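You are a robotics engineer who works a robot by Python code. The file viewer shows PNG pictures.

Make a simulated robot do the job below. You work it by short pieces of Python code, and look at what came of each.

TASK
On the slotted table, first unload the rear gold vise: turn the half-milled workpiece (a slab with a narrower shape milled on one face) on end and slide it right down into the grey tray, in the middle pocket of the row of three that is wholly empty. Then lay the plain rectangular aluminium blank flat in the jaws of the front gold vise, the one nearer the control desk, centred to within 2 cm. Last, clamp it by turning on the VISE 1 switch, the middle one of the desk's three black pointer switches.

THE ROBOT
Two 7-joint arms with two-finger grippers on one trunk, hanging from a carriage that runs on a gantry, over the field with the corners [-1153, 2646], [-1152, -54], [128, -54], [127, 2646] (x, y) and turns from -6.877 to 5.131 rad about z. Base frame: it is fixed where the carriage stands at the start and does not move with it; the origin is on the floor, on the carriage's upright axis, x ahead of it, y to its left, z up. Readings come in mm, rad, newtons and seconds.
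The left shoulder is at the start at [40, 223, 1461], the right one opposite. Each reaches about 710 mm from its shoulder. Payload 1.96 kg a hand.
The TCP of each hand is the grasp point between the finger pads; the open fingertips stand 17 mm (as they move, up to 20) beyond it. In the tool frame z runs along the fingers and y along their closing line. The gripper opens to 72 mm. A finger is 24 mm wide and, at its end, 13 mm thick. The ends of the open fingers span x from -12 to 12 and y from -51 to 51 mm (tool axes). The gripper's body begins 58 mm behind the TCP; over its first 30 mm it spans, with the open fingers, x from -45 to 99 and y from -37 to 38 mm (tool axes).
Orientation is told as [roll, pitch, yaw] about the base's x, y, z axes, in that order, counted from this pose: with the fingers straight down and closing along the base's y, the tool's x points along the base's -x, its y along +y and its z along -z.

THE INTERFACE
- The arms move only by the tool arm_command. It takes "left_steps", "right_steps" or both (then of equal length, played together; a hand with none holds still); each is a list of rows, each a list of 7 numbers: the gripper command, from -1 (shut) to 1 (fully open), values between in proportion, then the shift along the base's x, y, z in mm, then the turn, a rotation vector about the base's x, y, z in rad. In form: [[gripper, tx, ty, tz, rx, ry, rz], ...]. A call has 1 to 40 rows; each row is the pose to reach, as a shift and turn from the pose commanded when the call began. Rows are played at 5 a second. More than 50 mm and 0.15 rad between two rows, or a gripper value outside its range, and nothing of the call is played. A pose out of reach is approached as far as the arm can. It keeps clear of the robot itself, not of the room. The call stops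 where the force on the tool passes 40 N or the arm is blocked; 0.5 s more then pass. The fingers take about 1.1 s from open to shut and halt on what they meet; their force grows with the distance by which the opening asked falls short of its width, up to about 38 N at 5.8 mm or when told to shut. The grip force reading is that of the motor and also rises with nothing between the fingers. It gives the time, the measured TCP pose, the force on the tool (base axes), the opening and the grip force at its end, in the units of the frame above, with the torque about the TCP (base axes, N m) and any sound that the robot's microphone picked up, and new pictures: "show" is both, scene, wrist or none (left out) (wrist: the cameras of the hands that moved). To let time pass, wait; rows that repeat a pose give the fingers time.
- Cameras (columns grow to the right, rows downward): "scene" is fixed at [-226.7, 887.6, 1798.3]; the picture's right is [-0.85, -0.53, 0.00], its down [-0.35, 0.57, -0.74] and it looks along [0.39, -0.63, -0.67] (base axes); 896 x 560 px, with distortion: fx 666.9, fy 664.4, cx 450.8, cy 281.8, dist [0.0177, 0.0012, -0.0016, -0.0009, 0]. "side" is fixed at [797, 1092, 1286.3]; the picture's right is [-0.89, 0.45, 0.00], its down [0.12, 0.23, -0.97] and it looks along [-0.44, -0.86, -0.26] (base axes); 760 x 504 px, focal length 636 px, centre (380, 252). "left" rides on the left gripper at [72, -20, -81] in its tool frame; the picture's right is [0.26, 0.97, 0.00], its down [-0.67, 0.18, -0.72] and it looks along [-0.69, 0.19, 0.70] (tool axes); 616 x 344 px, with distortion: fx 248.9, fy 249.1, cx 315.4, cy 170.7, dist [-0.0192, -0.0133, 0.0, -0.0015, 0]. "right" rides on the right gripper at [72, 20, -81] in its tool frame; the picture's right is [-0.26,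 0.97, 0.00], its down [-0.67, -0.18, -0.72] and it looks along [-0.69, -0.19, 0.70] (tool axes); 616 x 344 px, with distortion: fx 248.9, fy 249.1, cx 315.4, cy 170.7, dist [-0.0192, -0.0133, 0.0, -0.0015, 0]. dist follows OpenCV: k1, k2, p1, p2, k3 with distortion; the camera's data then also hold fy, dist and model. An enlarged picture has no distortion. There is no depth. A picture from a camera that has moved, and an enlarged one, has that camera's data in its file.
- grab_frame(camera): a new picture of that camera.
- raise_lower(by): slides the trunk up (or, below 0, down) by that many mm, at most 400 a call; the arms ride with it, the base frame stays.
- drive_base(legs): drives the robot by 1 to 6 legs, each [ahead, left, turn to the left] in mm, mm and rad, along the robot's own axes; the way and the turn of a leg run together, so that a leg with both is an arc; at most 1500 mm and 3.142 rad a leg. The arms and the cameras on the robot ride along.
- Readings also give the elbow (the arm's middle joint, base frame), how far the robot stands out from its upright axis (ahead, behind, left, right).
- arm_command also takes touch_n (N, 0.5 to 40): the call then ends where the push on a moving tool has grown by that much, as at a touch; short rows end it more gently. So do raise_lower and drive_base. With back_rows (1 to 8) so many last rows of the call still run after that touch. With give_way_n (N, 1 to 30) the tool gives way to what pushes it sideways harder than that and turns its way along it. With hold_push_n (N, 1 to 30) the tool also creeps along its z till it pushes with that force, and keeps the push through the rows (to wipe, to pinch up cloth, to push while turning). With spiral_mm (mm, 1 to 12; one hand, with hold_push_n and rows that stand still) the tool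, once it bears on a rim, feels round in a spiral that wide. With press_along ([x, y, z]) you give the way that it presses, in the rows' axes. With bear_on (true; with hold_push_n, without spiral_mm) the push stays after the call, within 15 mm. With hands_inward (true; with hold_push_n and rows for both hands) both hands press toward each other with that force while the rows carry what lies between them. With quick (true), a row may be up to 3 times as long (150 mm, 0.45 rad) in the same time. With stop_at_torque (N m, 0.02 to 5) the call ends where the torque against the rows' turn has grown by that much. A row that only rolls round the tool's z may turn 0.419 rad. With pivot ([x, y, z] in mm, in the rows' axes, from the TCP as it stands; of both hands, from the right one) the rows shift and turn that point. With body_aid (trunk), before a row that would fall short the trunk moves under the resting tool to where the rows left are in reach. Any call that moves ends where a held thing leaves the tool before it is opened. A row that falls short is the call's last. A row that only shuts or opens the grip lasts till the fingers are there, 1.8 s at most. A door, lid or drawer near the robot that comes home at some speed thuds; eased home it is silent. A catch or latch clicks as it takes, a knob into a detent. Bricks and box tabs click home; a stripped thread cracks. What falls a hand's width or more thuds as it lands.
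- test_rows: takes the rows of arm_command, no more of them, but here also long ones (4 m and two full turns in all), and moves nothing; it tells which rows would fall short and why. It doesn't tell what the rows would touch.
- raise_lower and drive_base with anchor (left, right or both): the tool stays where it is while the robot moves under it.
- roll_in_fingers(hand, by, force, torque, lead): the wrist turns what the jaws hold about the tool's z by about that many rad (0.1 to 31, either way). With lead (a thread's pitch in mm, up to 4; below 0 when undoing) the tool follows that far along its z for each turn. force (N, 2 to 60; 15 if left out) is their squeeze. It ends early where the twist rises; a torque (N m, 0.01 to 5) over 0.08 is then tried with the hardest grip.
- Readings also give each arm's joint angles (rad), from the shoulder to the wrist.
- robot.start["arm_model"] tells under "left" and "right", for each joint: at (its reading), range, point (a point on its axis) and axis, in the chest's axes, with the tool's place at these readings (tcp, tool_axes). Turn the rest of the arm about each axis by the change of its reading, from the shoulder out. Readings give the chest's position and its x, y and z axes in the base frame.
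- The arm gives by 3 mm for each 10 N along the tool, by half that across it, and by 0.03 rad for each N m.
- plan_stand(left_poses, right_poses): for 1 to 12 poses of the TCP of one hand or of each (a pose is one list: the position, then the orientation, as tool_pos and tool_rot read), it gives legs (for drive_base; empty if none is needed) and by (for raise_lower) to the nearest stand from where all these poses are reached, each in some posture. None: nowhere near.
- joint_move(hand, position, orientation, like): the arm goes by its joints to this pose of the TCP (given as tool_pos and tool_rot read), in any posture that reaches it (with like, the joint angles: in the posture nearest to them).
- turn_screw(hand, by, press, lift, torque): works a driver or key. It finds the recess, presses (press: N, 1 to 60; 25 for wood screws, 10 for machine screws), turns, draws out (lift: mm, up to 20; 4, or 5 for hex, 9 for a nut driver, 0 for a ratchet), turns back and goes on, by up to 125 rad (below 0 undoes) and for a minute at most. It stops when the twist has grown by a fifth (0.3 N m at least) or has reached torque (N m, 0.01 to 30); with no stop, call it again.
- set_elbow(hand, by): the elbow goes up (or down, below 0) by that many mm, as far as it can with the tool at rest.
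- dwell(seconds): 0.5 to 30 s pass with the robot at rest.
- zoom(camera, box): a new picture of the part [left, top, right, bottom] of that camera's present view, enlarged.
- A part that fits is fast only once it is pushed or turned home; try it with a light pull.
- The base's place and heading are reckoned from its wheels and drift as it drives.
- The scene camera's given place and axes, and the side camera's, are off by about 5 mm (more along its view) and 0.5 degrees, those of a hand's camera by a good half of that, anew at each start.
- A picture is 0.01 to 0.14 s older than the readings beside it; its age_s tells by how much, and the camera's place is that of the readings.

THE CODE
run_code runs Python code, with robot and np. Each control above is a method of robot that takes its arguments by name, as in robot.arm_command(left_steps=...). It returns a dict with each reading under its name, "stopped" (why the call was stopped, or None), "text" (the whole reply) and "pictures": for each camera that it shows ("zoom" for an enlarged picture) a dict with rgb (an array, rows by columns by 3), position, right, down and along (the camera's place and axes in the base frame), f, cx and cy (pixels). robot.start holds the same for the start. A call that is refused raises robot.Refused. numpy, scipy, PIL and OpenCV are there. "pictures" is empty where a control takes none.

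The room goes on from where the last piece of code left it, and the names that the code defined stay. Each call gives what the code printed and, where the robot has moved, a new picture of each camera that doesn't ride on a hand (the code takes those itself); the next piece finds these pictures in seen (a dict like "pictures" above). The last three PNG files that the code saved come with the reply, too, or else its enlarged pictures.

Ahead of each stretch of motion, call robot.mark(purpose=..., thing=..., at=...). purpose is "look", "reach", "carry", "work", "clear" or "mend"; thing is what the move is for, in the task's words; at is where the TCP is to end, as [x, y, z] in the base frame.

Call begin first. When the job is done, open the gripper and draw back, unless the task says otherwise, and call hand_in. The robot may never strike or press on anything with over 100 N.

Request:
begin()

```text
The code runs in /workdir/runs/start0.
time: 0.0
left_tool_pos: [304.7, 334.2, 1291.8]
left_tool_rot: [0.0, 0.001, -0.001]
left_wrist_force: [0.2, 0.2, 0.3]
left_ft_torque: [-0.02, 0.03, 0.0]
left_finger_gap: 72.1
left_finger_force: 0.1
left_joint angles: [2.604, -0.129, -0.634, 2.213, -0.463, -0.494, -0.286]
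left_elbow: [189.7, 202.0, 1672.9]
right_tool_pos: [368.0, 3.9, 1224.7]
right_tool_rot: [0.001, -0.002, -0.002]
right_wrist_force: [0.1, -0.8, 0.2]
right_ft_torque: [0.01, 0.0, 0.02]
right_finger_gap: 71.9
right_finger_force: 0.0
right_joint angles: [2.037, -0.127, 0.949, 1.56, 0.89, -0.468, 0.133]
right_elbow: [278.8, -168.0, 1559.5]
trunk travel left (down, up): [-784.0, 56.0]
robot x, y, heading: [1.8, -2.9, 0.004]
stands out: [413.0, 94.0, 385.0, 280.0]
chest position: [1.1, 0.7, 1459.1]
chest axes: [[1.0, 0.0, 0.0], [0.0, 1.0, 0.0], [0.0, 0.0, 1.0]]
at 0 s; pictures: scene, side
```

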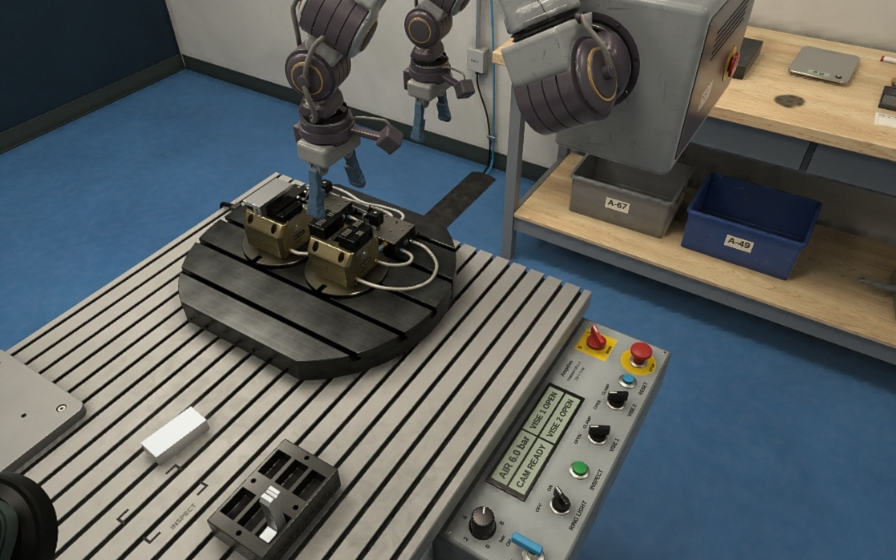

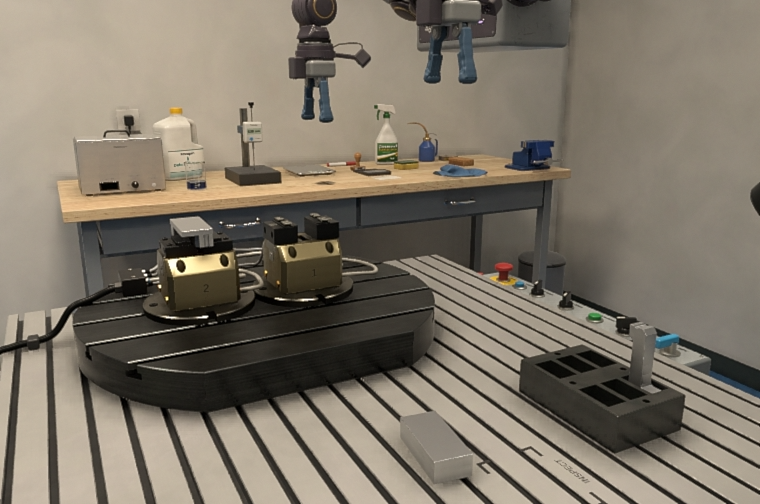

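```python
import json, cv2
from PIL import Image
print(robot.start.keys())
for k,v in robot.start.items():
    if k not in('pictures','text'): print(k,v)
for c,p in robot.start['pictures'].items():
    print(c,{k:(v if k!='rgb' else v.shape) for k,v in p.items()})
Z={}
def zoom(cam,box,name):
    r=robot.zoom(camera=cam,box=box); p=r['pictures']['zoom']; Z[name]=p
    Image.fromarray(p['rgb']).save(name+'.png')
    print(name,{k:(v if k!='rgb' else v.shape) for k,v in p.items()})
    return p
zoom('scene',[220,160,420,300],'sc_v')
zoom('side',[130,190,370,340],'si_v')
zoom('scene',[120,390,360,560],'sc_t')
```

```text
dict_keys(['stopped', 'text', 'time', 'left_tool_pos', 'left_tool_rot', 'left_wrist_force', 'left_ft_torque', 'left_finger_gap', 'left_finger_force', 'left_joint angles', 'left_elbow', 'right_tool_pos', 'right_tool_rot', 'right_wrist_force', 'right_ft_torque', 'right_finger_gap', 'right_finger_force', 'right_joint angles', 'right_elbow', 'trunk travel left (down, up)', 'robot x, y, heading', 'stands out', 'chest position', 'chest axes', 'pictures', 'arm_model'])
stopped None
time 0.0
left_tool_pos [304.7, 334.2, 1291.8]
left_tool_rot [0.0, 0.001, -0.001]
left_wrist_force [0.2, 0.2, 0.3]
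left_ft_torque [-0.02, 0.03, 0.0]
left_finger_gap 72.1
left_finger_force 0.1
left_joint angles [2.604, -0.129, -0.634, 2.213, -0.463, -0.494, -0.286]
left_elbow [189.7, 202.0, 1672.9]
right_tool_pos [368.0, 3.9, 1224.7]
right_tool_rot [0.001, -0.002, -0.002]
right_wrist_force [0.1, -0.8, 0.2]
right_ft_torque [0.01, 0.0, 0.02]
right_finger_gap 71.9
right_finger_force 0.0
right_joint angles [2.037, -0.127, 0.949, 1.56, 0.89, -0.468, 0.133]
right_elbow [278.8, -168.0, 1559.5]
trunk travel left (down, up) [-784.0, 56.0]
robot x, y, heading [1.8, -2.9, 0.004]
stands out [413.0, 94.0, 385.0, 280.0]
chest position [1.1, 0.7, 1459.1]
chest axes [[1.0, 0.0, 0.0], [0.0, 1.0, 0.0], [0.0, 0.0, 1.0]]
arm_model {'left': {'at': [2.6049, -0.12915, -0.63408, 2.21378, -0.46164, -0.49428, -0.28693], 'range': [[-1.15192, 2.96706], [-0.40143, 2.56563], [-2.56563, 2.56563], [0.03491, 2.51327], [-1.46608, 1.46608], [-2.00713, 2.00713], [-3.00197, 3.00197]], 'point': [[40.0, 157.9, 0.0], [40.0, 222.7, 0.0], [79.6, 212.6, 66.6], [192.4, 205.4, 212.5], [273.3, 324.0, 64.9], [304.9, 333.3, 3.8], [304.9, 333.3, -51.2]], 'axis': [[0.0, -1.0, 0.0], [-0.8594, 0.0, 0.5113], [-0.5071, 0.1288, -0.8522], [-0.4561, 0.7989, 0.3921], [0.8443, 0.2491, 0.4744], [0.283, -0.9591, 0.0], [-0.0001, 0.0, 1.0]], 'slides': [False, False, False, False, False, False, False], 'tcp': [304.9, 333.3, -169.2], 'tool_axes': [[-1.0, 0.0001, -0.0001], [0.0001, 1.0, 0.0], [0.0001, 0.0, -1.0]]}, 'right': {'at': [2.0375, -0.12689, 0.94963, 1.56067, 0.89012, -0.46862, 0.13282], 'range': [[-1.15192, 2.96706], [-0.40143, 2.56563], [-2.56563, 2.56563], [0.03491, 2.51327], [-1.46608, 1.46608], [-2.00713, 2.00713], [-3.00197, 3.00197]], 'point': [[40.0, -157.9, 0.0], [40.0, -222.7, 0.0], [109.3, -212.8, 34.9], [275.6, -167.3, 100.6], [336.6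, 0.8, -1.4], [367.7, 4.9, -63.3], [367.7, 4.9, -118.3]], 'axis': [[0.0, -1.0, 0.0], [0.4499, 0.0, -0.8931], [0.8859, 0.1265, 0.4463], [-0.4316, 0.5773, 0.6931], [-0.8841, -0.1184, -0.452], [0.1326, -0.9912, 0.0001], [0.0004, -0.0001, -1.0]], 'slides': [False, False, False, False, False, False, False], 'tcp': [367.8, 4.9, -236.3], 'tool_axes': [[-1.0, -0.0003, -0.0004], [-0.0003, 1.0, -0.0001], [0.0004, -0.0001, -1.0]]}}
scene {'position': array([-226.7,  887.6, 1798.3]), 'right': array([-0.8504, -0.5262,  0.    ]), 'down': array([-0.3521,  0.569 , -0.7432]), 'along': array([ 0.3911, -0.632 , -0.6691]), 'f': 666.9, 'cx': 450.8, 'cy': 281.8, 'fy': 664.4, 'dist': array([ 0.0177,  0.0012, -0.0016, -0.0009,  0.    ]), 'model': 'radial', 'age_s': 0.081, 'rgb': (560, 896, 3)}
right {'position': array([ 296. ,   24.4, 1306. ]), 'right': array([ 2.613e-01,  9.652e-01, -5.000e-04]), 'down': array([ 0.6743, -0.1822,  0.7157]), 'along': array([ 0.6908, -0.1874, -0.6984]), 'f': 248.9, 'cx': 315.4, 'cy': 170.7, 'fy': 249.1, 'dist': array([-0.0192, -0.0133,  0.    , -0.0015,  0.    ]), 'model': 'radial', 'age_s': 0.033, 'rgb': (344, 616, 3)}
left {'position': array([ 232.3,  313.4, 1371.2]), 'right': array([-0.2605,  0.9655,  0.0013]), 'down': array([0.6737, 0.1808, 0.7165]), 'along': array([ 0.6916,  0.1874, -0.6976]), 'f': 248.9, 'cx': 315.4, 'cy': 170.7, 'fy': 249.1, 'dist': array([-0.0192, -0.0133,  0.    , -0.0015,  0.    ]), 'model': 'radial', 'age_s': 0.02, 'rgb': (344, 616, 3)}
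side {'position': array([ 797. , 1092. , 1286.3]), 'right': array([-0.8914,  0.4533,  0.    ]), 'down': array([ 0.1176,  0.2312, -0.9658]), 'along': array([-0.4378, -0.8609, -0.2594]), 'f': 636.5, 'cx': 380.0, 'cy': 252.0, 'age_s': 0.114, 'rgb': (504, 760, 3)}
sc_v {'position': array([-226.7,  887.6, 1798.3]), 'right': array([-0.8504, -0.5262,  0.    ]), 'down': array([-0.3521,  0.569 , -0.7432]), 'along': array([ 0.3911, -0.632 , -0.6691]), 'f': 2674.3, 'cx': 970.9, 'cy': 489.5, 'age_s': 0.081, 'rgb': (563, 896, 3)}
si_v {'position': array([ 797. , 1092. , 1286.3]), 'right': array([-0.8914,  0.4533,  0.    ]), 'down': array([ 0.1176,  0.2312, -0.9658]), 'along': array([-0.4378, -0.8609, -0.2594]), 'f': 2015.5, 'cx': 791.7, 'cy': 210.8, 'age_s': 0.114, 'rgb': (504, 760, 3)}
sc_t {'position': array([-226.7,  887.6, 1798.3]), 'right': array([-0.8504, -0.5262,  0.    ]), 'down': array([-0.3521,  0.569 , -0.7432]), 'along': array([ 0.3911, -0.632 , -0.6691]), 'f': 2203.0, 'cx': 1140.5, 'cy': -357.9, 'age_s': 0.081, 'rgb': (563, 896, 3)}
at 0 s; pictures: sc_v.png, si_v.png, sc_t.png
```

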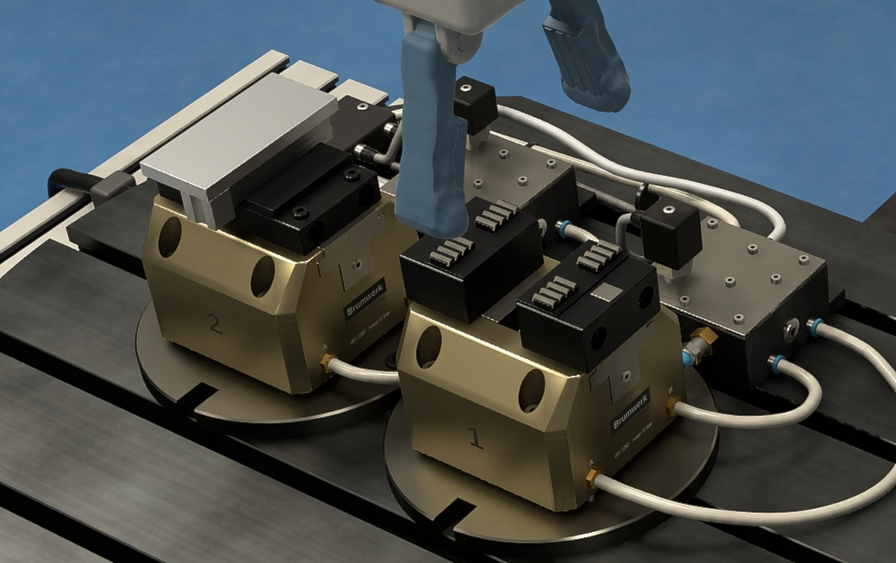

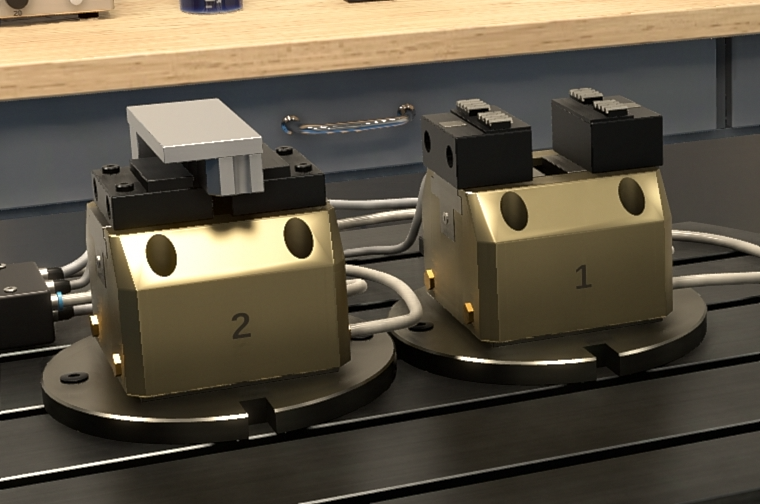

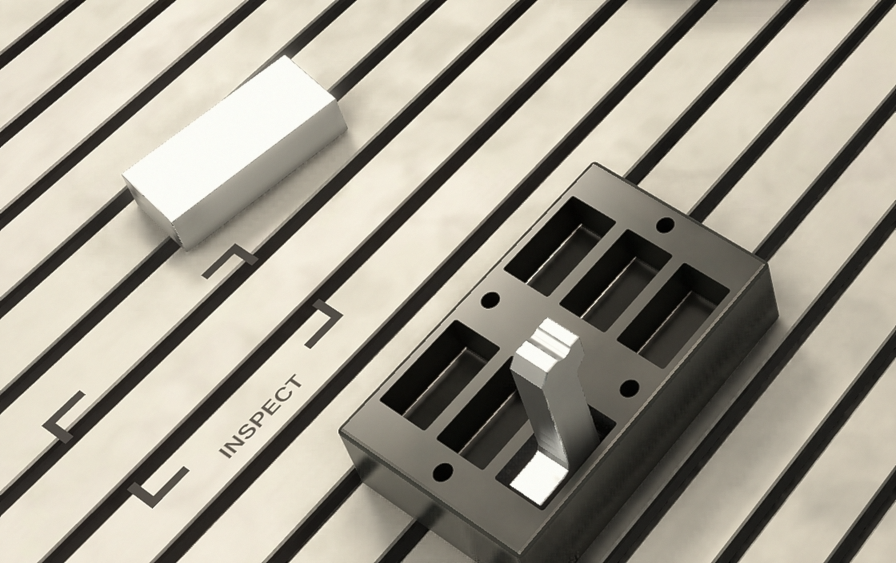

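```python
zoom('scene',[232,168,322,228],'sc_w')
zoom('side',[150,205,250,270],'si_w')
zoom('side',[500,310,710,460],'si_t')
```

```text
sc_w {'position': array([-226.7,  887.6, 1798.3]), 'right': array([-0.8504, -0.5262,  0.    ]), 'down': array([-0.3521,  0.569 , -0.7432]), 'along': array([ 0.3911, -0.632 , -0.6691]), 'f': 6242.5, 'cx': 2070.0, 'cy': 1066.3, 'age_s': 0.081, 'rgb': (563, 896, 3)}
si_w {'position': array([ 797. , 1092. , 1286.3]), 'right': array([-0.8914,  0.4533,  0.    ]), 'down': array([ 0.1176,  0.2312, -0.9658]), 'along': array([-0.4378, -0.8609, -0.2594]), 'f': 4837.1, 'cx': 1748.0, 'cy': 362.2, 'age_s': 0.114, 'rgb': (504, 760, 3)}
si_t {'position': array([ 797. , 1092. , 1286.3]), 'right': array([-0.8914,  0.4533,  0.    ]), 'down': array([ 0.1176,  0.2312, -0.9658]), 'along': array([-0.4378, -0.8609, -0.2594]), 'f': 2138.5, 'cx': -376.0, 'cy': -194.9, 'age_s': 0.114, 'rgb': (504, 760, 3)}
at 0 s; pictures: sc_w.png, si_w.png, si_t.png
```

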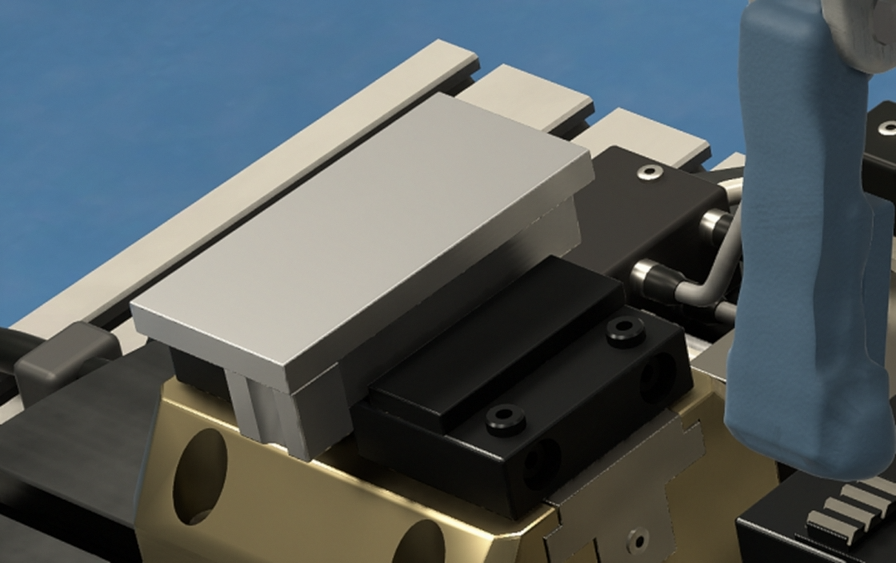

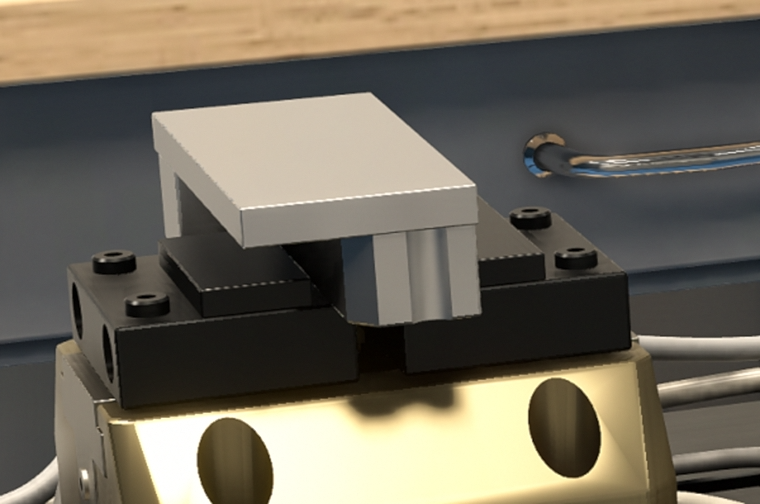

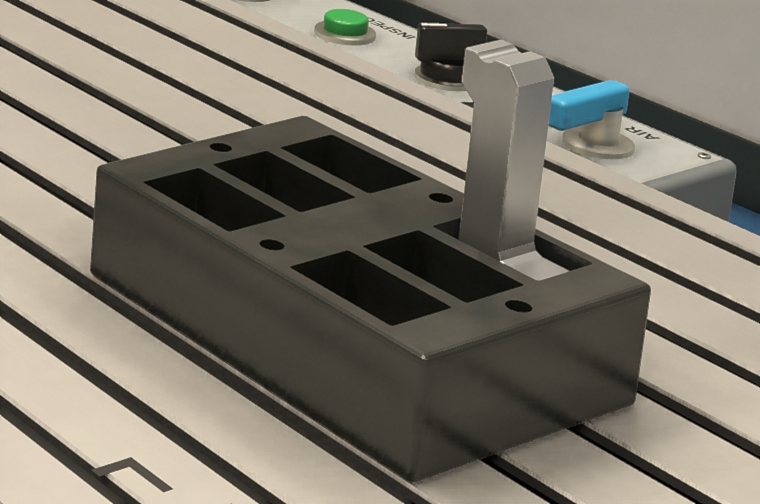

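```python
for c in ('left','right'):
    Image.fromarray(robot.start['pictures'][c]['rgb']).resize((1232,688),Image.LANCZOS).save(c+'0.png')
zoom('scene',[440,310,700,560],'sc_d')
```

```text
sc_d {'position': array([-226.7,  887.6, 1798.3]), 'right': array([-0.8504, -0.5262,  0.    ]), 'down': array([-0.3521,  0.569 , -0.7432]), 'along': array([ 0.3911, -0.632 , -0.6691]), 'f': 1498.7, 'cx': 180.5, 'cy': -63.6, 'age_s': 0.081, 'rgb': (563, 896, 3)}
at 0 s; pictures: left0.png, right0.png, sc_d.png
```

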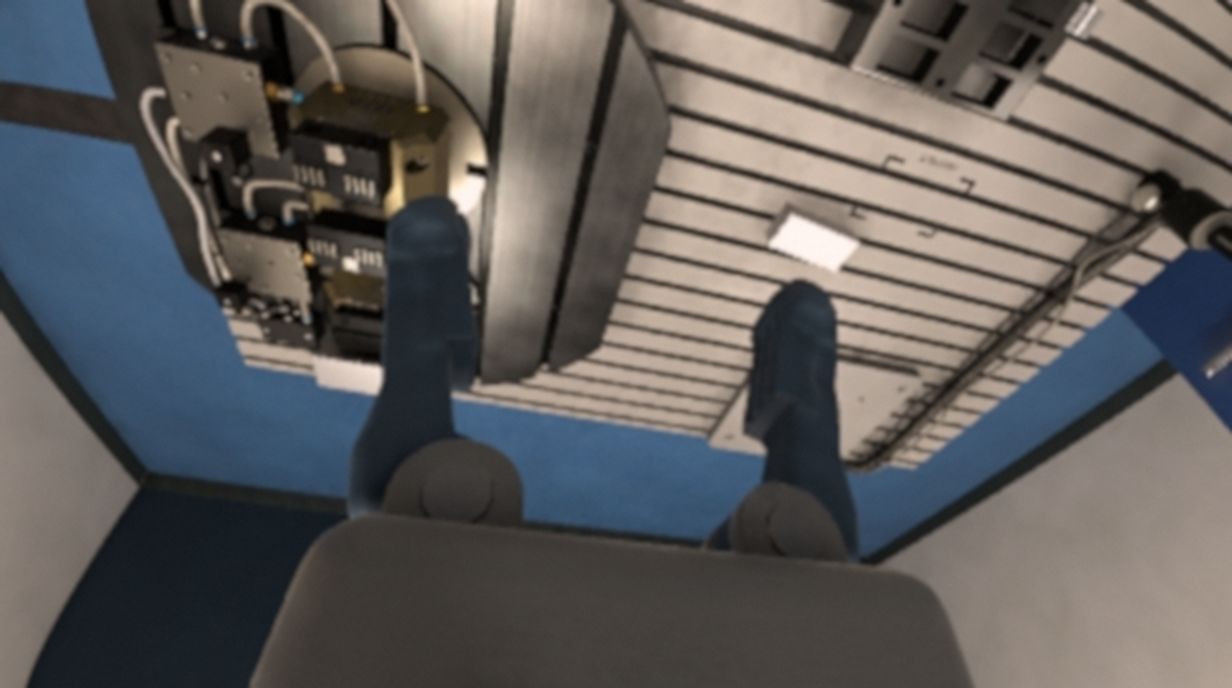

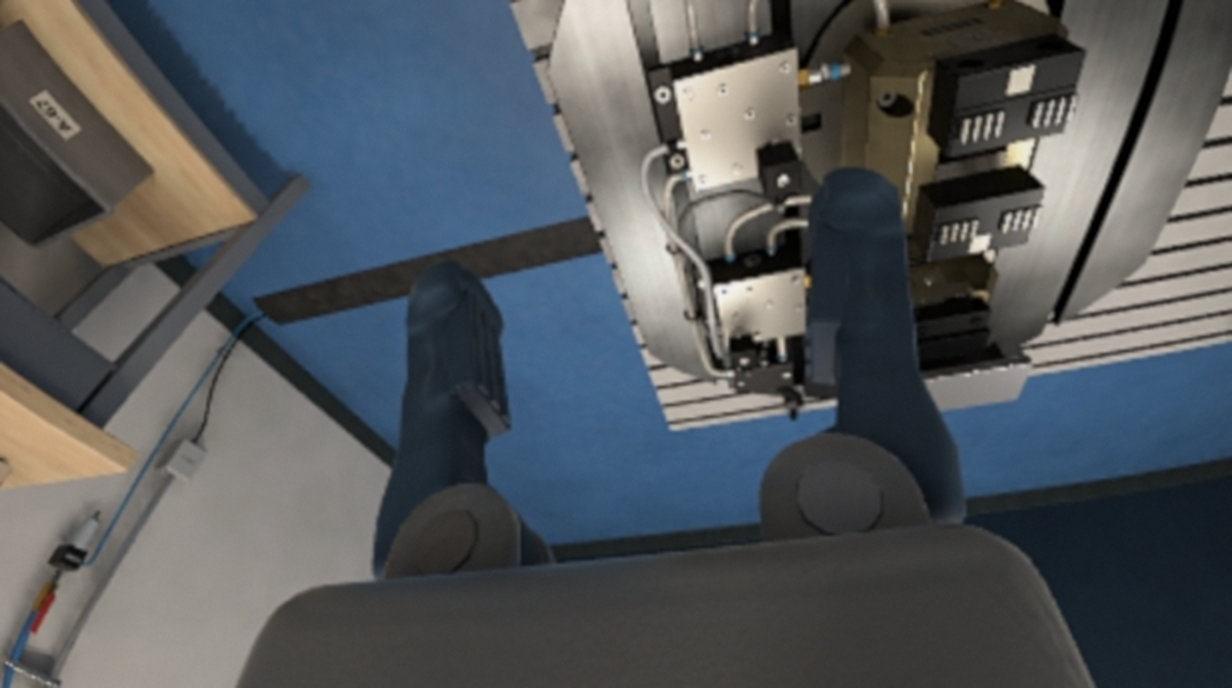

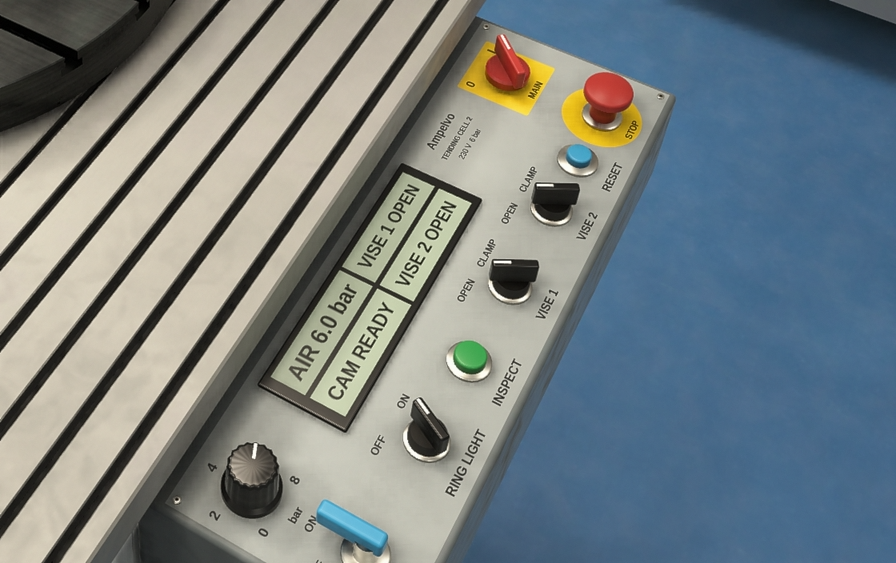

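```python
np.set_printoptions(precision=1,suppress=True)
def ray(p,uv):
    u,v=uv
    if 'dist' in p:
        K=np.array([[p['f'],0,p['cx']],[0,p['fy'],p['cy']],[0,0,1]])
        x,y=cv2.undistortPoints(np.array([[[u,v]]],float),K,np.array(p['dist']))[0,0]
    else: x,y=(u-p['cx'])/p['f'],(v-p['cy'])/p['f']
    d=p['along']+x*p['right']+y*p['down']
    return np.array(p['position'],float),d/np.linalg.norm(d)
def tri(*obs):
    A=np.zeros((3,3));b=np.zeros(3);R=[]
    for n,uv in obs:
        o,d=ray(Z[n] if isinstance(n,str) else n,uv);M=np.eye(3)-np.outer(d,d);A+=M;b+=M@o;R.append((M,o))
    X=np.linalg.solve(A,b)
    return X,np.array([np.linalg.norm(M@(X-o)) for M,o in R])
def onz(n,uv,z):
    o,d=ray(Z[n] if isinstance(n,str) else n,uv); return o+d*(z-o[2])/d[2]
def proj(n,X):
    p=Z[n] if isinstance(n,str) else n
    d=np.array(X,float)-p['position'];x,y=d@p['right']/(d@p['along']),d@p['down']/(d@p['along'])
    if 'dist' in p:
        k1,k2,p1,p2,k3=p['dist'];r2=x*x+y*y;s=1+k1*r2+k2*r2*r2
        x,y=x*s+2*p1*x*y+p2*(r2+2*x*x),y*s+p1*(r2+2*y*y)+2*p2*x*y
        return np.array([p['f']*x+p['cx'],p['fy']*y+p['cy']])
    return np.array([p['f']*x+p['cx'],p['f']*y+p['cy']])
for n,a,b in [('A',(439,92),(152,113)),('B',(590,150),(371,93)),('C',(285,365),(476,185)),('D',(131,302),(242,209)),('Dl',(136,333),(244,247)),('Cl',(289,394),(478,222)),('Cb',(307,461),(481,315))]:
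    print(n,*tri(('sc_w',a),('si_w',b)))
for n,a,b in [('T1',(594,162),(98,167)),('T2',(768,262),(305,116)),('T3',(339,432),(424,358)),('p1a',(576,196),(145,182)),('p1b',(616,219),(197,168)),('p1c',(547,297),(285,216)),('p1d',(504,268),(229,233)),('p2a',(628,229),(215,164)),('p2b',(672,255),(265,151)),('p2c',(605,333),(355,196)),('p2d',(560,305),(303,211)),('p3a',(684,263),(282,147)),('p3b',(730,290),(331,135)),('p3c',(664,372),(421,179)),('p3d',(617,342),(372,193))]:
    print(n,*tri(('sc_t',a),('si_t',b)))
zoom('side',[385,400,490,490],'si_b')
zoom('scene',[125,395,225,475],'sc_b')
zoom('side',[250,200,355,270],'si_j');
```

```text
A [ 651.2  122.6 1080.9] [7.4 7.4]
B [ 609.   122.8 1081.1] [7.2 7.2]
C [ 608.5  212.2 1080.9] [6.8 6.8]
D [ 650.4  212.3 1080.7] [6.9 6.9]
Dl [ 650.6  212.8 1073.6] [7.1 7.1]
Cl [ 608.7  212.7 1074. ] [6.7 6.7]
Cb [ 609.2  211.6 1056.4] [6.5 6.5]
T1 [300.4 513.5 944.3] [2.9 2.9]
T2 [197.9 513.7 945.7] [2.2 2.2]
T3 [299.1 669.8 943.8] [2. 2.]
p1a [294.1 532.2 945. ] [2.5 2.5]
p1b [269.8 532.4 945.8] [2.2 2.2]
p1c [268.9 577.7 945.5] [2.4 2.4]
p1d [295.1 577.2 944.9] [1.9 1.9]
p2a [261.7 533.4 946.1] [2.4 2.4]
p2b [236.4 533.  945.9] [2.6 2.6]
p2c [235.3 577.7 946.1] [2.4 2.4]
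p2d [261. 578. 946.] [2.2 2.2]
p3a [228.8 533.8 946.5] [2.4 2.4]
p3b [203.1 533.3 946.1] [2.4 2.4]
p3c [202.1 577.9 945.6] [2.7 2.7]
p3d [227.9 578.4 946.1] [2.2 2.2]
si_b {'position': array([ 797. , 1092. , 1286.3]), 'right': array([-0.9,  0.5,  0. ]), 'down': array([ 0.1,  0.2, -1. ]), 'along': array([-0.4, -0.9, -0.3]), 'f': 3564.2, 'cx': 58.0, 'cy': -828.8, 'age_s': 0.114, 'rgb': (504, 760, 3)}
sc_b {'position': array([-226.7,  887.6, 1798.3]), 'right': array([-0.9, -0.5,  0. ]), 'down': array([-0.4,  0.6, -0.7]), 'along': array([ 0.4, -0.6, -0.7]), 'f': 4688.1, 'cx': 2377.4, 'cy': -797.1, 'age_s': 0.081, 'rgb': (563, 896, 3)}
si_j {'position': array([ 797. , 1092. , 1286.3]), 'right': array([-0.9,  0.5,  0. ]), 'down': array([ 0.1,  0.2, -1. ]), 'along': array([-0.4, -0.9, -0.3]), 'f': 4582.5, 'cx': 938.0, 'cy': 374.4, 'age_s': 0.114, 'rgb': (504, 760, 3)}
at 0 s; pictures: si_b.png, sc_b.png, si_j.png
```

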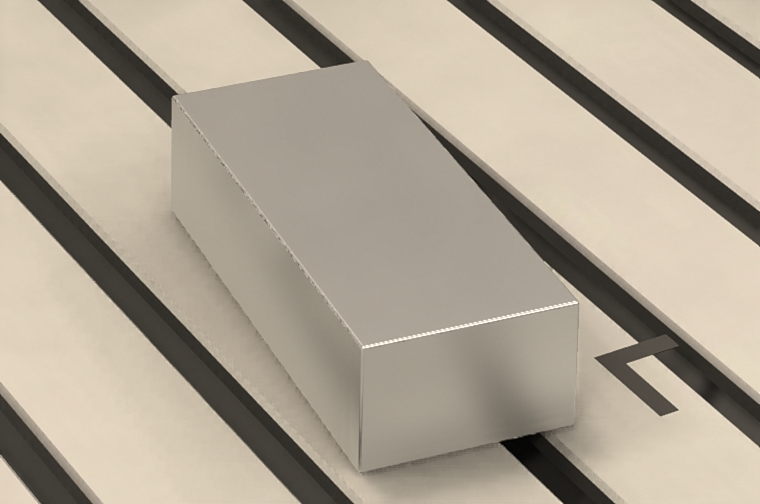

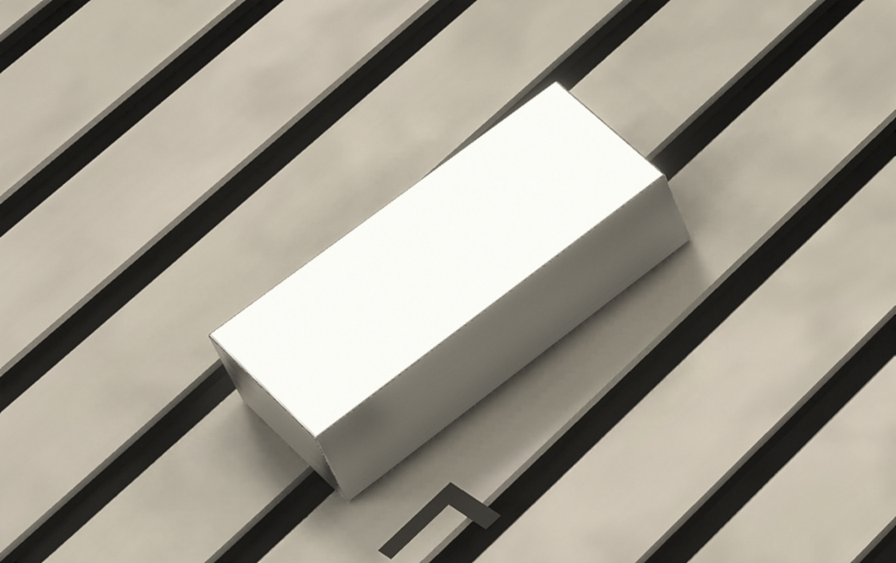

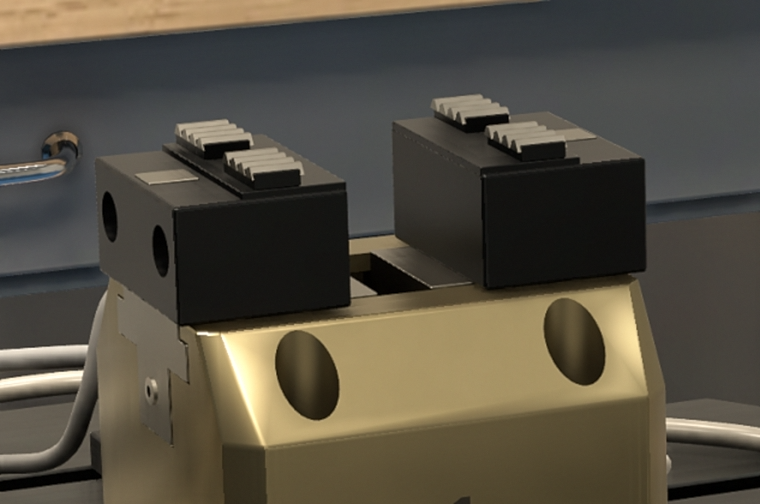

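```python
zoom('right',[430,0,580,140],'r_j')
zoom('left',[120,45,230,145],'l_j')
zoom('scene',[300,195,385,260],'sc_j');
```

```text
r_j {'position': array([ 296. ,   24.4, 1306. ]), 'right': array([ 0.3,  1. , -0. ]), 'down': array([ 0.7, -0.2,  0.7]), 'along': array([ 0.7, -0.2, -0.7]), 'f': 549.8, 'cx': -141.8, 'cy': 414.4, 'age_s': 0.033, 'rgb': (346, 616, 3)}
l_j {'position': array([ 232.3,  313.4, 1371.2]), 'right': array([-0.3,  1. ,  0. ]), 'down': array([0.7, 0.2, 0.7]), 'along': array([ 0.7,  0.2, -0.7]), 'f': 835.0, 'cx': 787.2, 'cy': 432.8, 'age_s': 0.02, 'rgb': (346, 616, 3)}
sc_j {'position': array([-226.7,  887.6, 1798.3]), 'right': array([-0.9, -0.5,  0. ]), 'down': array([-0.4,  0.6, -0.7]), 'along': array([ 0.4, -0.6, -0.7]), 'f': 5759.3, 'cx': 1381.6, 'cy': 751.3, 'age_s': 0.081, 'rgb': (563, 896, 3)}
at 0 s; pictures: r_j.png, l_j.png, sc_j.png
```

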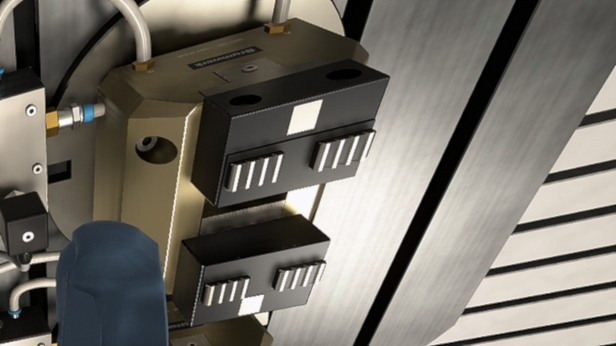

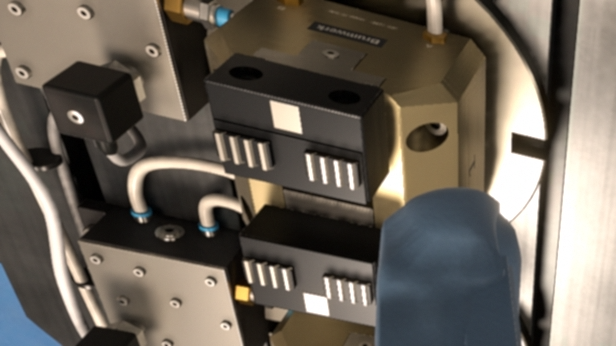

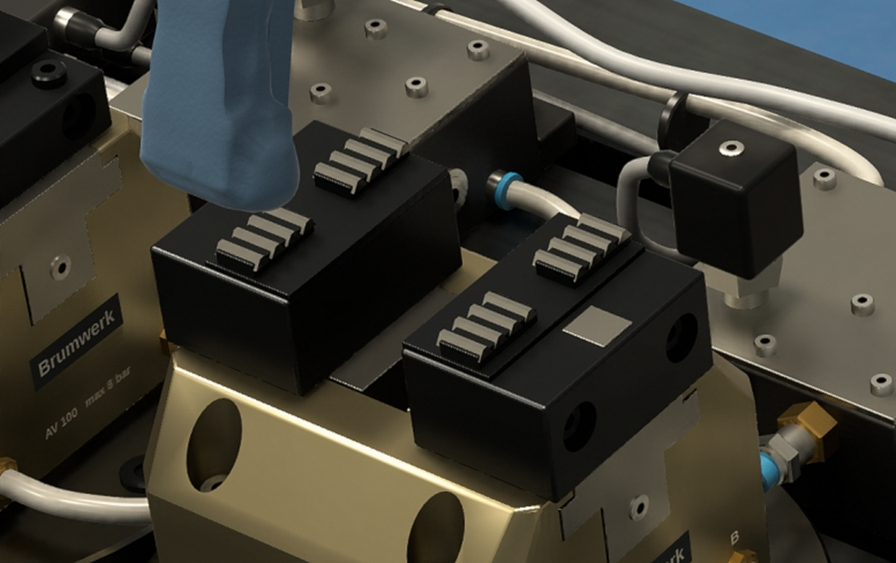

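```python
zoom('left',[370,60,500,150],'l_b')
zoom('left',[415,0,555,80],'l_t')
zoom('right',[420,130,540,220],'r_w');
```

```text
l_b {'position': array([ 232.3,  313.4, 1371.2]), 'right': array([-0.3,  1. ,  0. ]), 'down': array([0.7, 0.2, 0.7]), 'along': array([ 0.7,  0.2, -0.7]), 'f': 928.7, 'cx': -148.2, 'cy': 423.6, 'age_s': 0.02, 'rgb': (346, 616, 3)}
l_t {'position': array([ 232.3,  313.4, 1371.2]), 'right': array([-0.3,  1. ,  0. ]), 'down': array([0.7, 0.2, 0.7]), 'along': array([ 0.7,  0.2, -0.7]), 'f': 940.8, 'cx': -369.4, 'cy': 691.8, 'age_s': 0.02, 'rgb': (346, 616, 3)}
r_w {'position': array([ 296. ,   24.4, 1306. ]), 'right': array([ 0.3,  1. , -0. ]), 'down': array([ 0.7, -0.2,  0.7]), 'along': array([ 0.7, -0.2, -0.7]), 'f': 928.7, 'cx': -321.5, 'cy': 156.5, 'age_s': 0.033, 'rgb': (346, 616, 3)}
at 0 s; pictures: l_b.png, l_t.png, r_w.png
```

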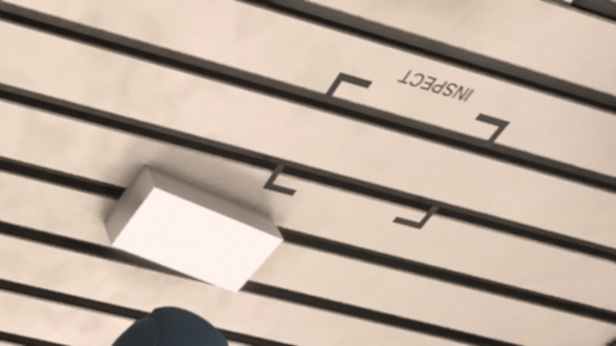

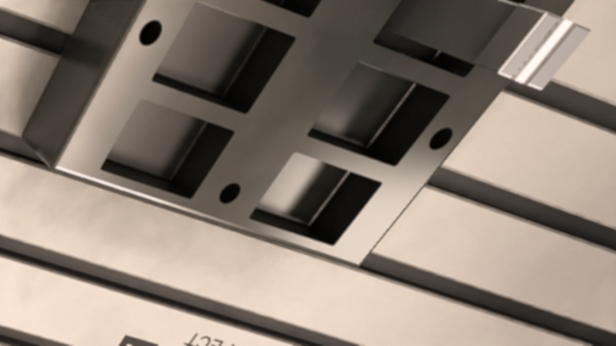

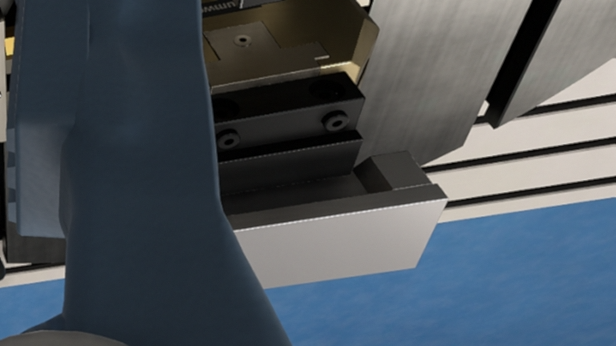

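```python
zoom('side',[270,45,390,130],'si_rf')
zoom('side',[390,0,520,90],'si_lf')
zoom('scene',[280,80,480,225],'sc_f');
```

```text
si_rf {'position': array([ 797. , 1092. , 1286.3]), 'right': array([-0.9,  0.5,  0. ]), 'down': array([ 0.1,  0.2, -1. ]), 'along': array([-0.4, -0.9, -0.3]), 'f': 3773.8, 'cx': 676.5, 'cy': 1227.4, 'age_s': 0.114, 'rgb': (504, 760, 3)}
si_lf {'position': array([ 797. , 1092. , 1286.3]), 'right': array([-0.9,  0.5,  0. ]), 'down': array([ 0.1,  0.2, -1. ]), 'along': array([-0.4, -0.9, -0.3]), 'f': 3564.2, 'cx': -40.0, 'cy': 1411.2, 'age_s': 0.114, 'rgb': (504, 760, 3)}
sc_f {'position': array([-226.7,  887.6, 1798.3]), 'right': array([-0.9, -0.5,  0. ]), 'down': array([-0.4,  0.6, -0.7]), 'along': array([ 0.4, -0.6, -0.7]), 'f': 2587.2, 'cx': 721.9, 'cy': 783.5, 'age_s': 0.081, 'rgb': (563, 896, 3)}
at 0 s; pictures: si_rf.png, si_lf.png, sc_f.png
```

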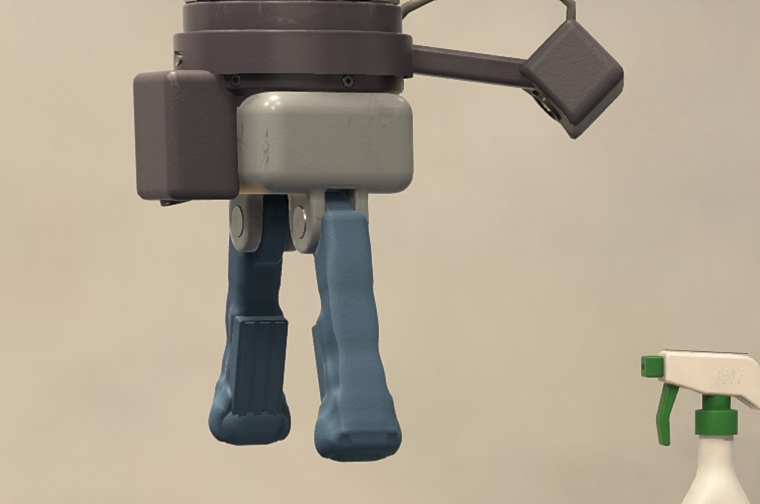

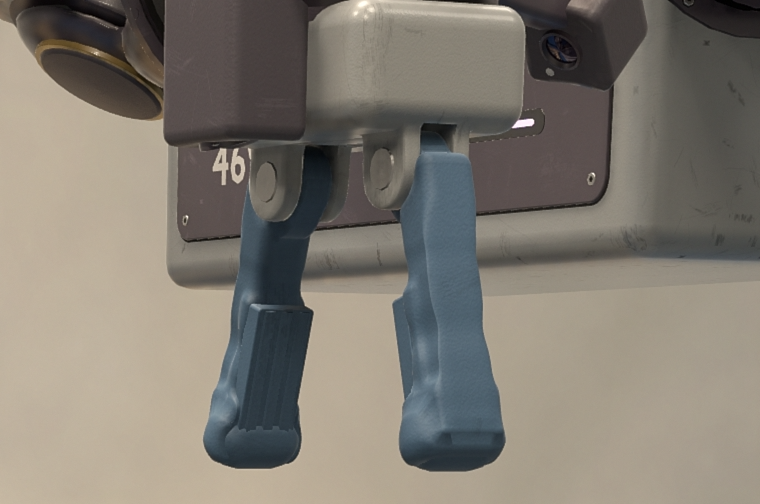

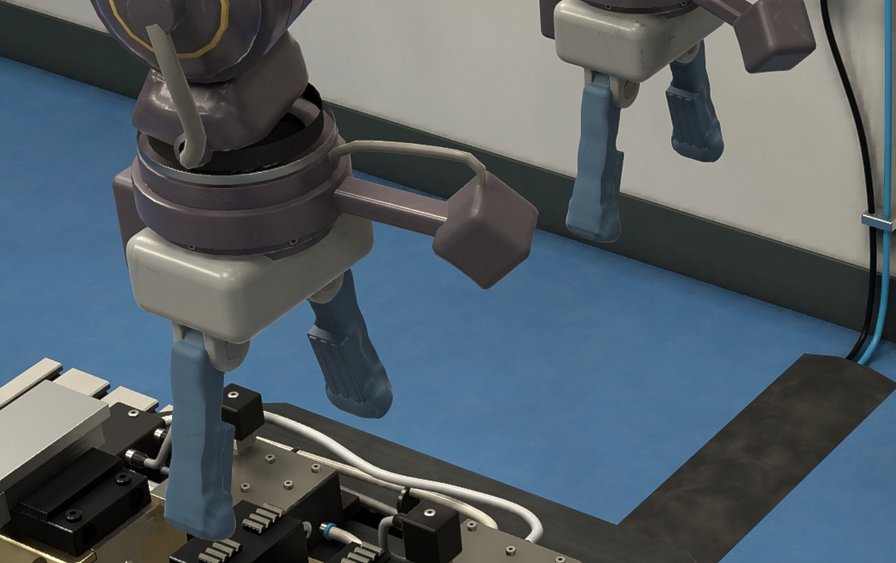

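```python
from scipy.optimize import least_squares
from scipy.spatial.transform import Rotation as Rot
camof={}
def cam_of(n):
    if n in camof: return camof[n]
    return {'sc':'scene','si':'side','l':'left','r':'right'}[n.split('_')[0]]
OBS={
'A':[('sc_w',(439,92)),('si_w',(152,113))],
'B':[('sc_w',(590,150)),('si_w',(371,93))],
'C':[('sc_w',(285,365)),('si_w',(476,185)),('r_w',(448,198))],
'D':[('sc_w',(131,302)),('si_w',(242,209)),('r_w',(416,267))],
'Dl':[('sc_w',(136,333)),('si_w',(244,247))],
'Cl':[('sc_w',(289,394)),('si_w',(478,222))],
'Cb':[('sc_w',(307,461)),('si_w',(481,315))],
'ba':[('sc_b',(556,82)),('si_b',(173,96)),('l_b',(111,245))],
'bb':[('sc_b',(665,175)),('si_b',(367,61)),('l_b',(154,185))],
'bc':[('sc_b',(316,436)),('si_b',(579,301)),('l_b',(284,239))],
'bd':[('sc_b',(209,336)),('si_b',(362,348)),('l_b',(238,291))],
'bc0':[('sc_b',(351,499)),('si_b',(575,426))],
'bb0':[('sc_b',(690,240)),('l_b',(146,165))],
'mk':[('sc_b',(450,482)),('si_b',(595,358)),('l_b',(263,188))],
'T1':[('sc_t',(594,162)),('si_t',(98,167)),('l_t',(55,167))],
'T2':[('sc_t',(768,262)),('si_t',(305,116))],
'T3':[('sc_t',(339,432)),('si_t',(424,358)),('l_t',(360,265))],
'p1a':[('sc_t',(576,196)),('si_t',(145,182)),('l_t',(101,168))],
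'p1b':[('sc_t',(616,219)),('si_t',(197,168)),('l_t',(141,99))],
'p1c':[('sc_t',(547,297)),('si_t',(285,216)),('l_t',(235,131))],
'p1d':[('sc_t',(504,268)),('si_t',(229,233)),('l_t',(191,198))],
'p2a':[('sc_t',(628,229)),('si_t',(215,164)),('l_t',(152,78))],
'p2b':[('sc_t',(672,255)),('si_t',(265,151)),('l_t',(197,2))],
'p2c':[('sc_t',(605,333)),('si_t',(355,196)),('l_t',(296,37))],
'p2d':[('sc_t',(560,305)),('si_t',(303,211)),('l_t',(247,114))],
'H1':[('sc_t',(665,225)),('si_t',(220,147)),('l_t',(150,33))],
'H2':[('sc_t',(490,300)),('si_t',(272,244)),('l_t',(230,193))],
'H3':[('sc_t',(443,472)),('si_t',(518,306)),('l_t',(441,138))],
'H4':[('sc_t',(630,388)),('si_t',(441,198))],
's1':[('sc_j',(591,305)),('r_j',(286,135)),('l_j',(274,128))],
's2':[('sc_j',(632,321)),('r_j',(294,106)),('l_j',(269,100))],
's3':[('sc_j',(604,346)),('r_j',(323,99)),('l_j',(299,106))],
's4':[('sc_j',(562,330)),('r_j',(314,128)),('l_j',(302,134))],
'J1':[('sc_j',(547,408)),('si_j',(645,158)),('r_j',(390,76)),('l_j',(365,114))],
'J2':[('sc_j',(704,272)),('si_j',(549,112)),('r_j',(230,116)),('l_j',(206,81))],
'K1':[('sc_j',(290,297)),('si_j',(346,183)),('r_j',(331,240))],
'K2':[('sc_j',(151,249)),('si_j',(174,209))],
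'K3':[('sc_j',(449,167)),('r_j',(203,266)),('l_j',(241,235))],
}
S=robot.start
KNOWN=[('si_rf',(250,445),np.array(S['right_tool_pos'])+[0,-43,-17]),('si_rf',(358,461),np.array(S['right_tool_pos'])+[0,43,-17]),
('si_lf',(252,469),np.array(S['left_tool_pos'])+[0,-43,-17]),('si_lf',(452,471),np.array(S['left_tool_pos'])+[0,43,-17])]
cams=['scene','side','left','right']
CORR={c:np.zeros(6) for c in cams}
def corr(p,c):
    # c: shift (camera axes), rotvec (camera axes)
    M=np.array([p['right'],p['down'],p['along']]).T
    M2=M@Rot.from_rotvec(c[3:]).as_matrix()
    q=dict(p);q['position']=p['position']+M@c[:3];q['right'],q['down'],q['along']=M2.T
    return q
def Zc(n): return corr(Z[n],CORR[cam_of(n)])
def bundle():
    global P
    names=list(OBS)
    x0=np.concatenate([np.zeros(24)]+[tri(*OBS[n])[0] for n in names])
    def res(x):
        C={c:x[6*i:6*i+6] for i,c in enumerate(cams)};r=[];cache={}
        def g(n):
            if n not in cache: cache[n]=corr(Z[n],C[cam_of(n)])
            return cache[n]
        for c in cams:
            k=1 if c in('scene','side') else .55
            r+=list(C[c][:3]/(np.array([3,3,5])*k))+list(C[c][3:]/(0.006*k))
        for i,n in enumerate(names):
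            X=x[24+3*i:27+3*i]
            for pn,uv in OBS[n]:
                p=g(pn);dist=(X-p['position'])@p['along']
                s=np.hypot(1.0,0.3*p['f']/dist)
                r+=list((proj(p,X)-uv)/s)
        for pn,uv,X in KNOWN:
            p=g(pn);dist=(X-p['position'])@p['along']
            r+=list((proj(p,X)-uv)/(1.5*p['f']/dist))
        return np.array(r)
    s=least_squares(res,x0,loss='soft_l1',x_scale='jac')
    for i,c in enumerate(cams):
        CORR[c]=s.x[6*i:6*i+6];print(c,CORR[c][:3],np.round(np.degrees(CORR[c][3:]),2).tolist())
    cov=np.linalg.inv(s.jac.T@s.jac);sd=np.sqrt(np.diag(cov))
    P={n:s.x[24+3*i:27+3*i] for i,n in enumerate(names)}
    for i,n in enumerate(names): print(n,P[n],sd[24+3*i:27+3*i],[round(float(np.linalg.norm(proj(Zc(pn),P[n])-uv)),1) for pn,uv in OBS[n]])
    print([proj(Zc(pn),X)-uv for pn,uv,X in KNOWN],s.cost)
bundle()
```

```text
scene [-2.1 -0.5 -0.4] [0.12, -0.29, 0.14]
side [-0.3  1.2  7.8] [-0.3, 0.13, -0.03]
left [ 0.9  0.6 -3.3] [-0.01, 0.28, -0.08]
right [-0.9  0.8  8.2] [-0.11, -0.11, -0.03]
A [ 652.2  130.5 1081.8] [1.5 1.9 1.3] [0.2, 0.2]
B [ 610.5  130.4 1081.8] [1.5 1.8 1.2] [0.0, 0.0]
C [ 610.2  219.5 1081.8] [1.5 1.7 1.2] [0.1, 0.2, 0.0]
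D [ 651.6  219.9 1082. ] [1.6 1.7 1.2] [0.5, 0.3, 0.2]
Dl [ 651.8  220.4 1075. ] [1.6 1.8 1.3] [0.8, 0.8]
Cl [ 610.4  220.  1075.1] [1.5 1.7 1.2] [0.1, 0.1]
Cb [ 611.   219.1 1057.6] [1.5 1.8 1.3] [1.3, 1.2]
ba [491.2 543.1 926.4] [1.6 2.  1.5] [0.8, 0.6, 1.2]
bb [450.  548.1 925.9] [1.6 2.  1.5] [1.0, 0.6, 1.0]
bc [461.6 636.8 926.6] [1.7 2.2 1.6] [0.5, 0.6, 0.3]
bd [502.6 631.7 926.4] [1.8 2.2 1.6] [0.5, 1.8, 1.5]
bc0 [461.4 636.7 901.6] [1.8 2.2 1.7] [2.7, 1.9]
bb0 [450.1 548.8 901.9] [1.8 2.  1.8] [0.9, 1.7]
mk [446.5 622.  901.9] [1.7 2.2 1.6] [0.3, 0.6, 0.4]
T1 [306.8 518.7 945.6] [1.5 1.9 1.5] [0.6, 1.1, 1.5]
T2 [204.8 517.8 945.6] [1.6 1.9 1.5] [1.0, 0.8]
T3 [305.9 673.7 945.7] [1.7 2.3 1.6] [1.1, 3.1, 0.7]
p1a [301.3 537.3 946.3] [1.6 1.9 1.5] [1.8, 0.8, 1.7]
p1b [276.1 537.1 946.7] [1.5 1.9 1.5] [1.6, 1.1, 1.3]
p1c [275.7 581.8 946.4] [1.6 2.  1.5] [0.7, 0.7, 0.5]
p1d [301.8 581.7 946.1] [1.6 2.  1.5] [1.2, 0.9, 0.1]
p2a [268.6 537.5 946.5] [1.6 1.9 1.5] [0.4, 1.0, 0.8]
p2b [243.3 537.4 946.5] [1.6 1.9 1.5] [0.3, 0.6, 0.6]
p2c [242.6 581.5 946.5] [1.6 2.  1.5] [1.1, 0.7, 0.3]
p2d [268.6 582.  946.7] [1.6 2.  1.5] [1.1, 1.6, 1.9]
H1 [256.2 527.1 946.4] [1.5 1.9 1.5] [0.4, 0.3, 0.2]
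H2 [295.7 596.2 946.7] [1.6 2.  1.5] [0.4, 0.3, 0.4]
H3 [255.6 664.3 946.6] [1.7 2.2 1.6] [0.1, 0.3, 0.3]
H4 [215.8 595.8 946.4] [1.7 2.1 1.6] [0.3, 0.3]
s1 [ 423.5  165.3 1067.4] [1.2 1.6 1.1] [0.9, 0.3, 1.2]
s2 [ 412.6  165.3 1067.6] [1.2 1.6 1.1] [1.3, 0.2, 1.2]
s3 [ 412.5  175.2 1067.5] [1.2 1.6 1.1] [0.2, 0.6, 0.8]
s4 [ 423.4  175.2 1067.4] [1.2 1.6 1.1] [0.8, 0.2, 1.0]
J1 [ 410.5  197.2 1066.7] [1.2 1.6 1. ] [1.1, 0.5, 1.1, 3.9]
J2 [ 410.9  143.2 1066.5] [1.2 1.6 1.1] [0.3, 0.7, 1.4, 1.9]
K1 [ 478.4  196.8 1068.1] [1.2 1.6 1.1] [0.9, 0.6, 0.6]
K2 [ 516.   197.5 1066.5] [1.3 1.7 1.1] [1.2, 1.1]
K3 [ 478.6  143.6 1067.7] [1.3 1.7 1.3] [2.1, 0.8, 1.3]
[array([-0.4, -1.3]), array([-2.6, -0.2]), array([ 1.9, -0.6]), array([-2.7,  0.7])] 31.75382938388745
at 0 s; pictures: none, as the robot has not moved
```

```python
zoom('scene',[325,140,385,195],'sc_p')
zoom('right',[170,110,330,290],'r_p')
zoom('left',[330,120,470,270],'l_p');
```

```text
sc_p {'position': array([-226.7,  887.6, 1798.3]), 'right': array([-0.9, -0.5,  0. ]), 'down': array([-0.4,  0.6, -0.7]), 'along': array([ 0.4, -0.6, -0.7]), 'f': 6814.1, 'cx': 1424.5, 'cy': 1451.3, 'age_s': 0.081, 'rgb': (563, 896, 3)}
r_p {'position': array([ 296. ,   24.4, 1306. ]), 'right': array([ 0.3,  1. , -0. ]), 'down': array([ 0.7, -0.2,  0.7]), 'along': array([ 0.7, -0.2, -0.7]), 'f': 473.9, 'cx': 434.0, 'cy': 116.4, 'age_s': 0.033, 'rgb': (346, 616, 3)}
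l_p {'position': array([ 232.3,  313.4, 1371.2]), 'right': array([-0.3,  1. ,  0. ]), 'down': array([0.7, 0.2, 0.7]), 'along': array([ 0.7,  0.2, -0.7]), 'f': 566.4, 'cx': 112.1, 'cy': 116.8, 'age_s': 0.02, 'rgb': (346, 616, 3)}
at 0 s; pictures: sc_p.png, r_p.png, l_p.png
```

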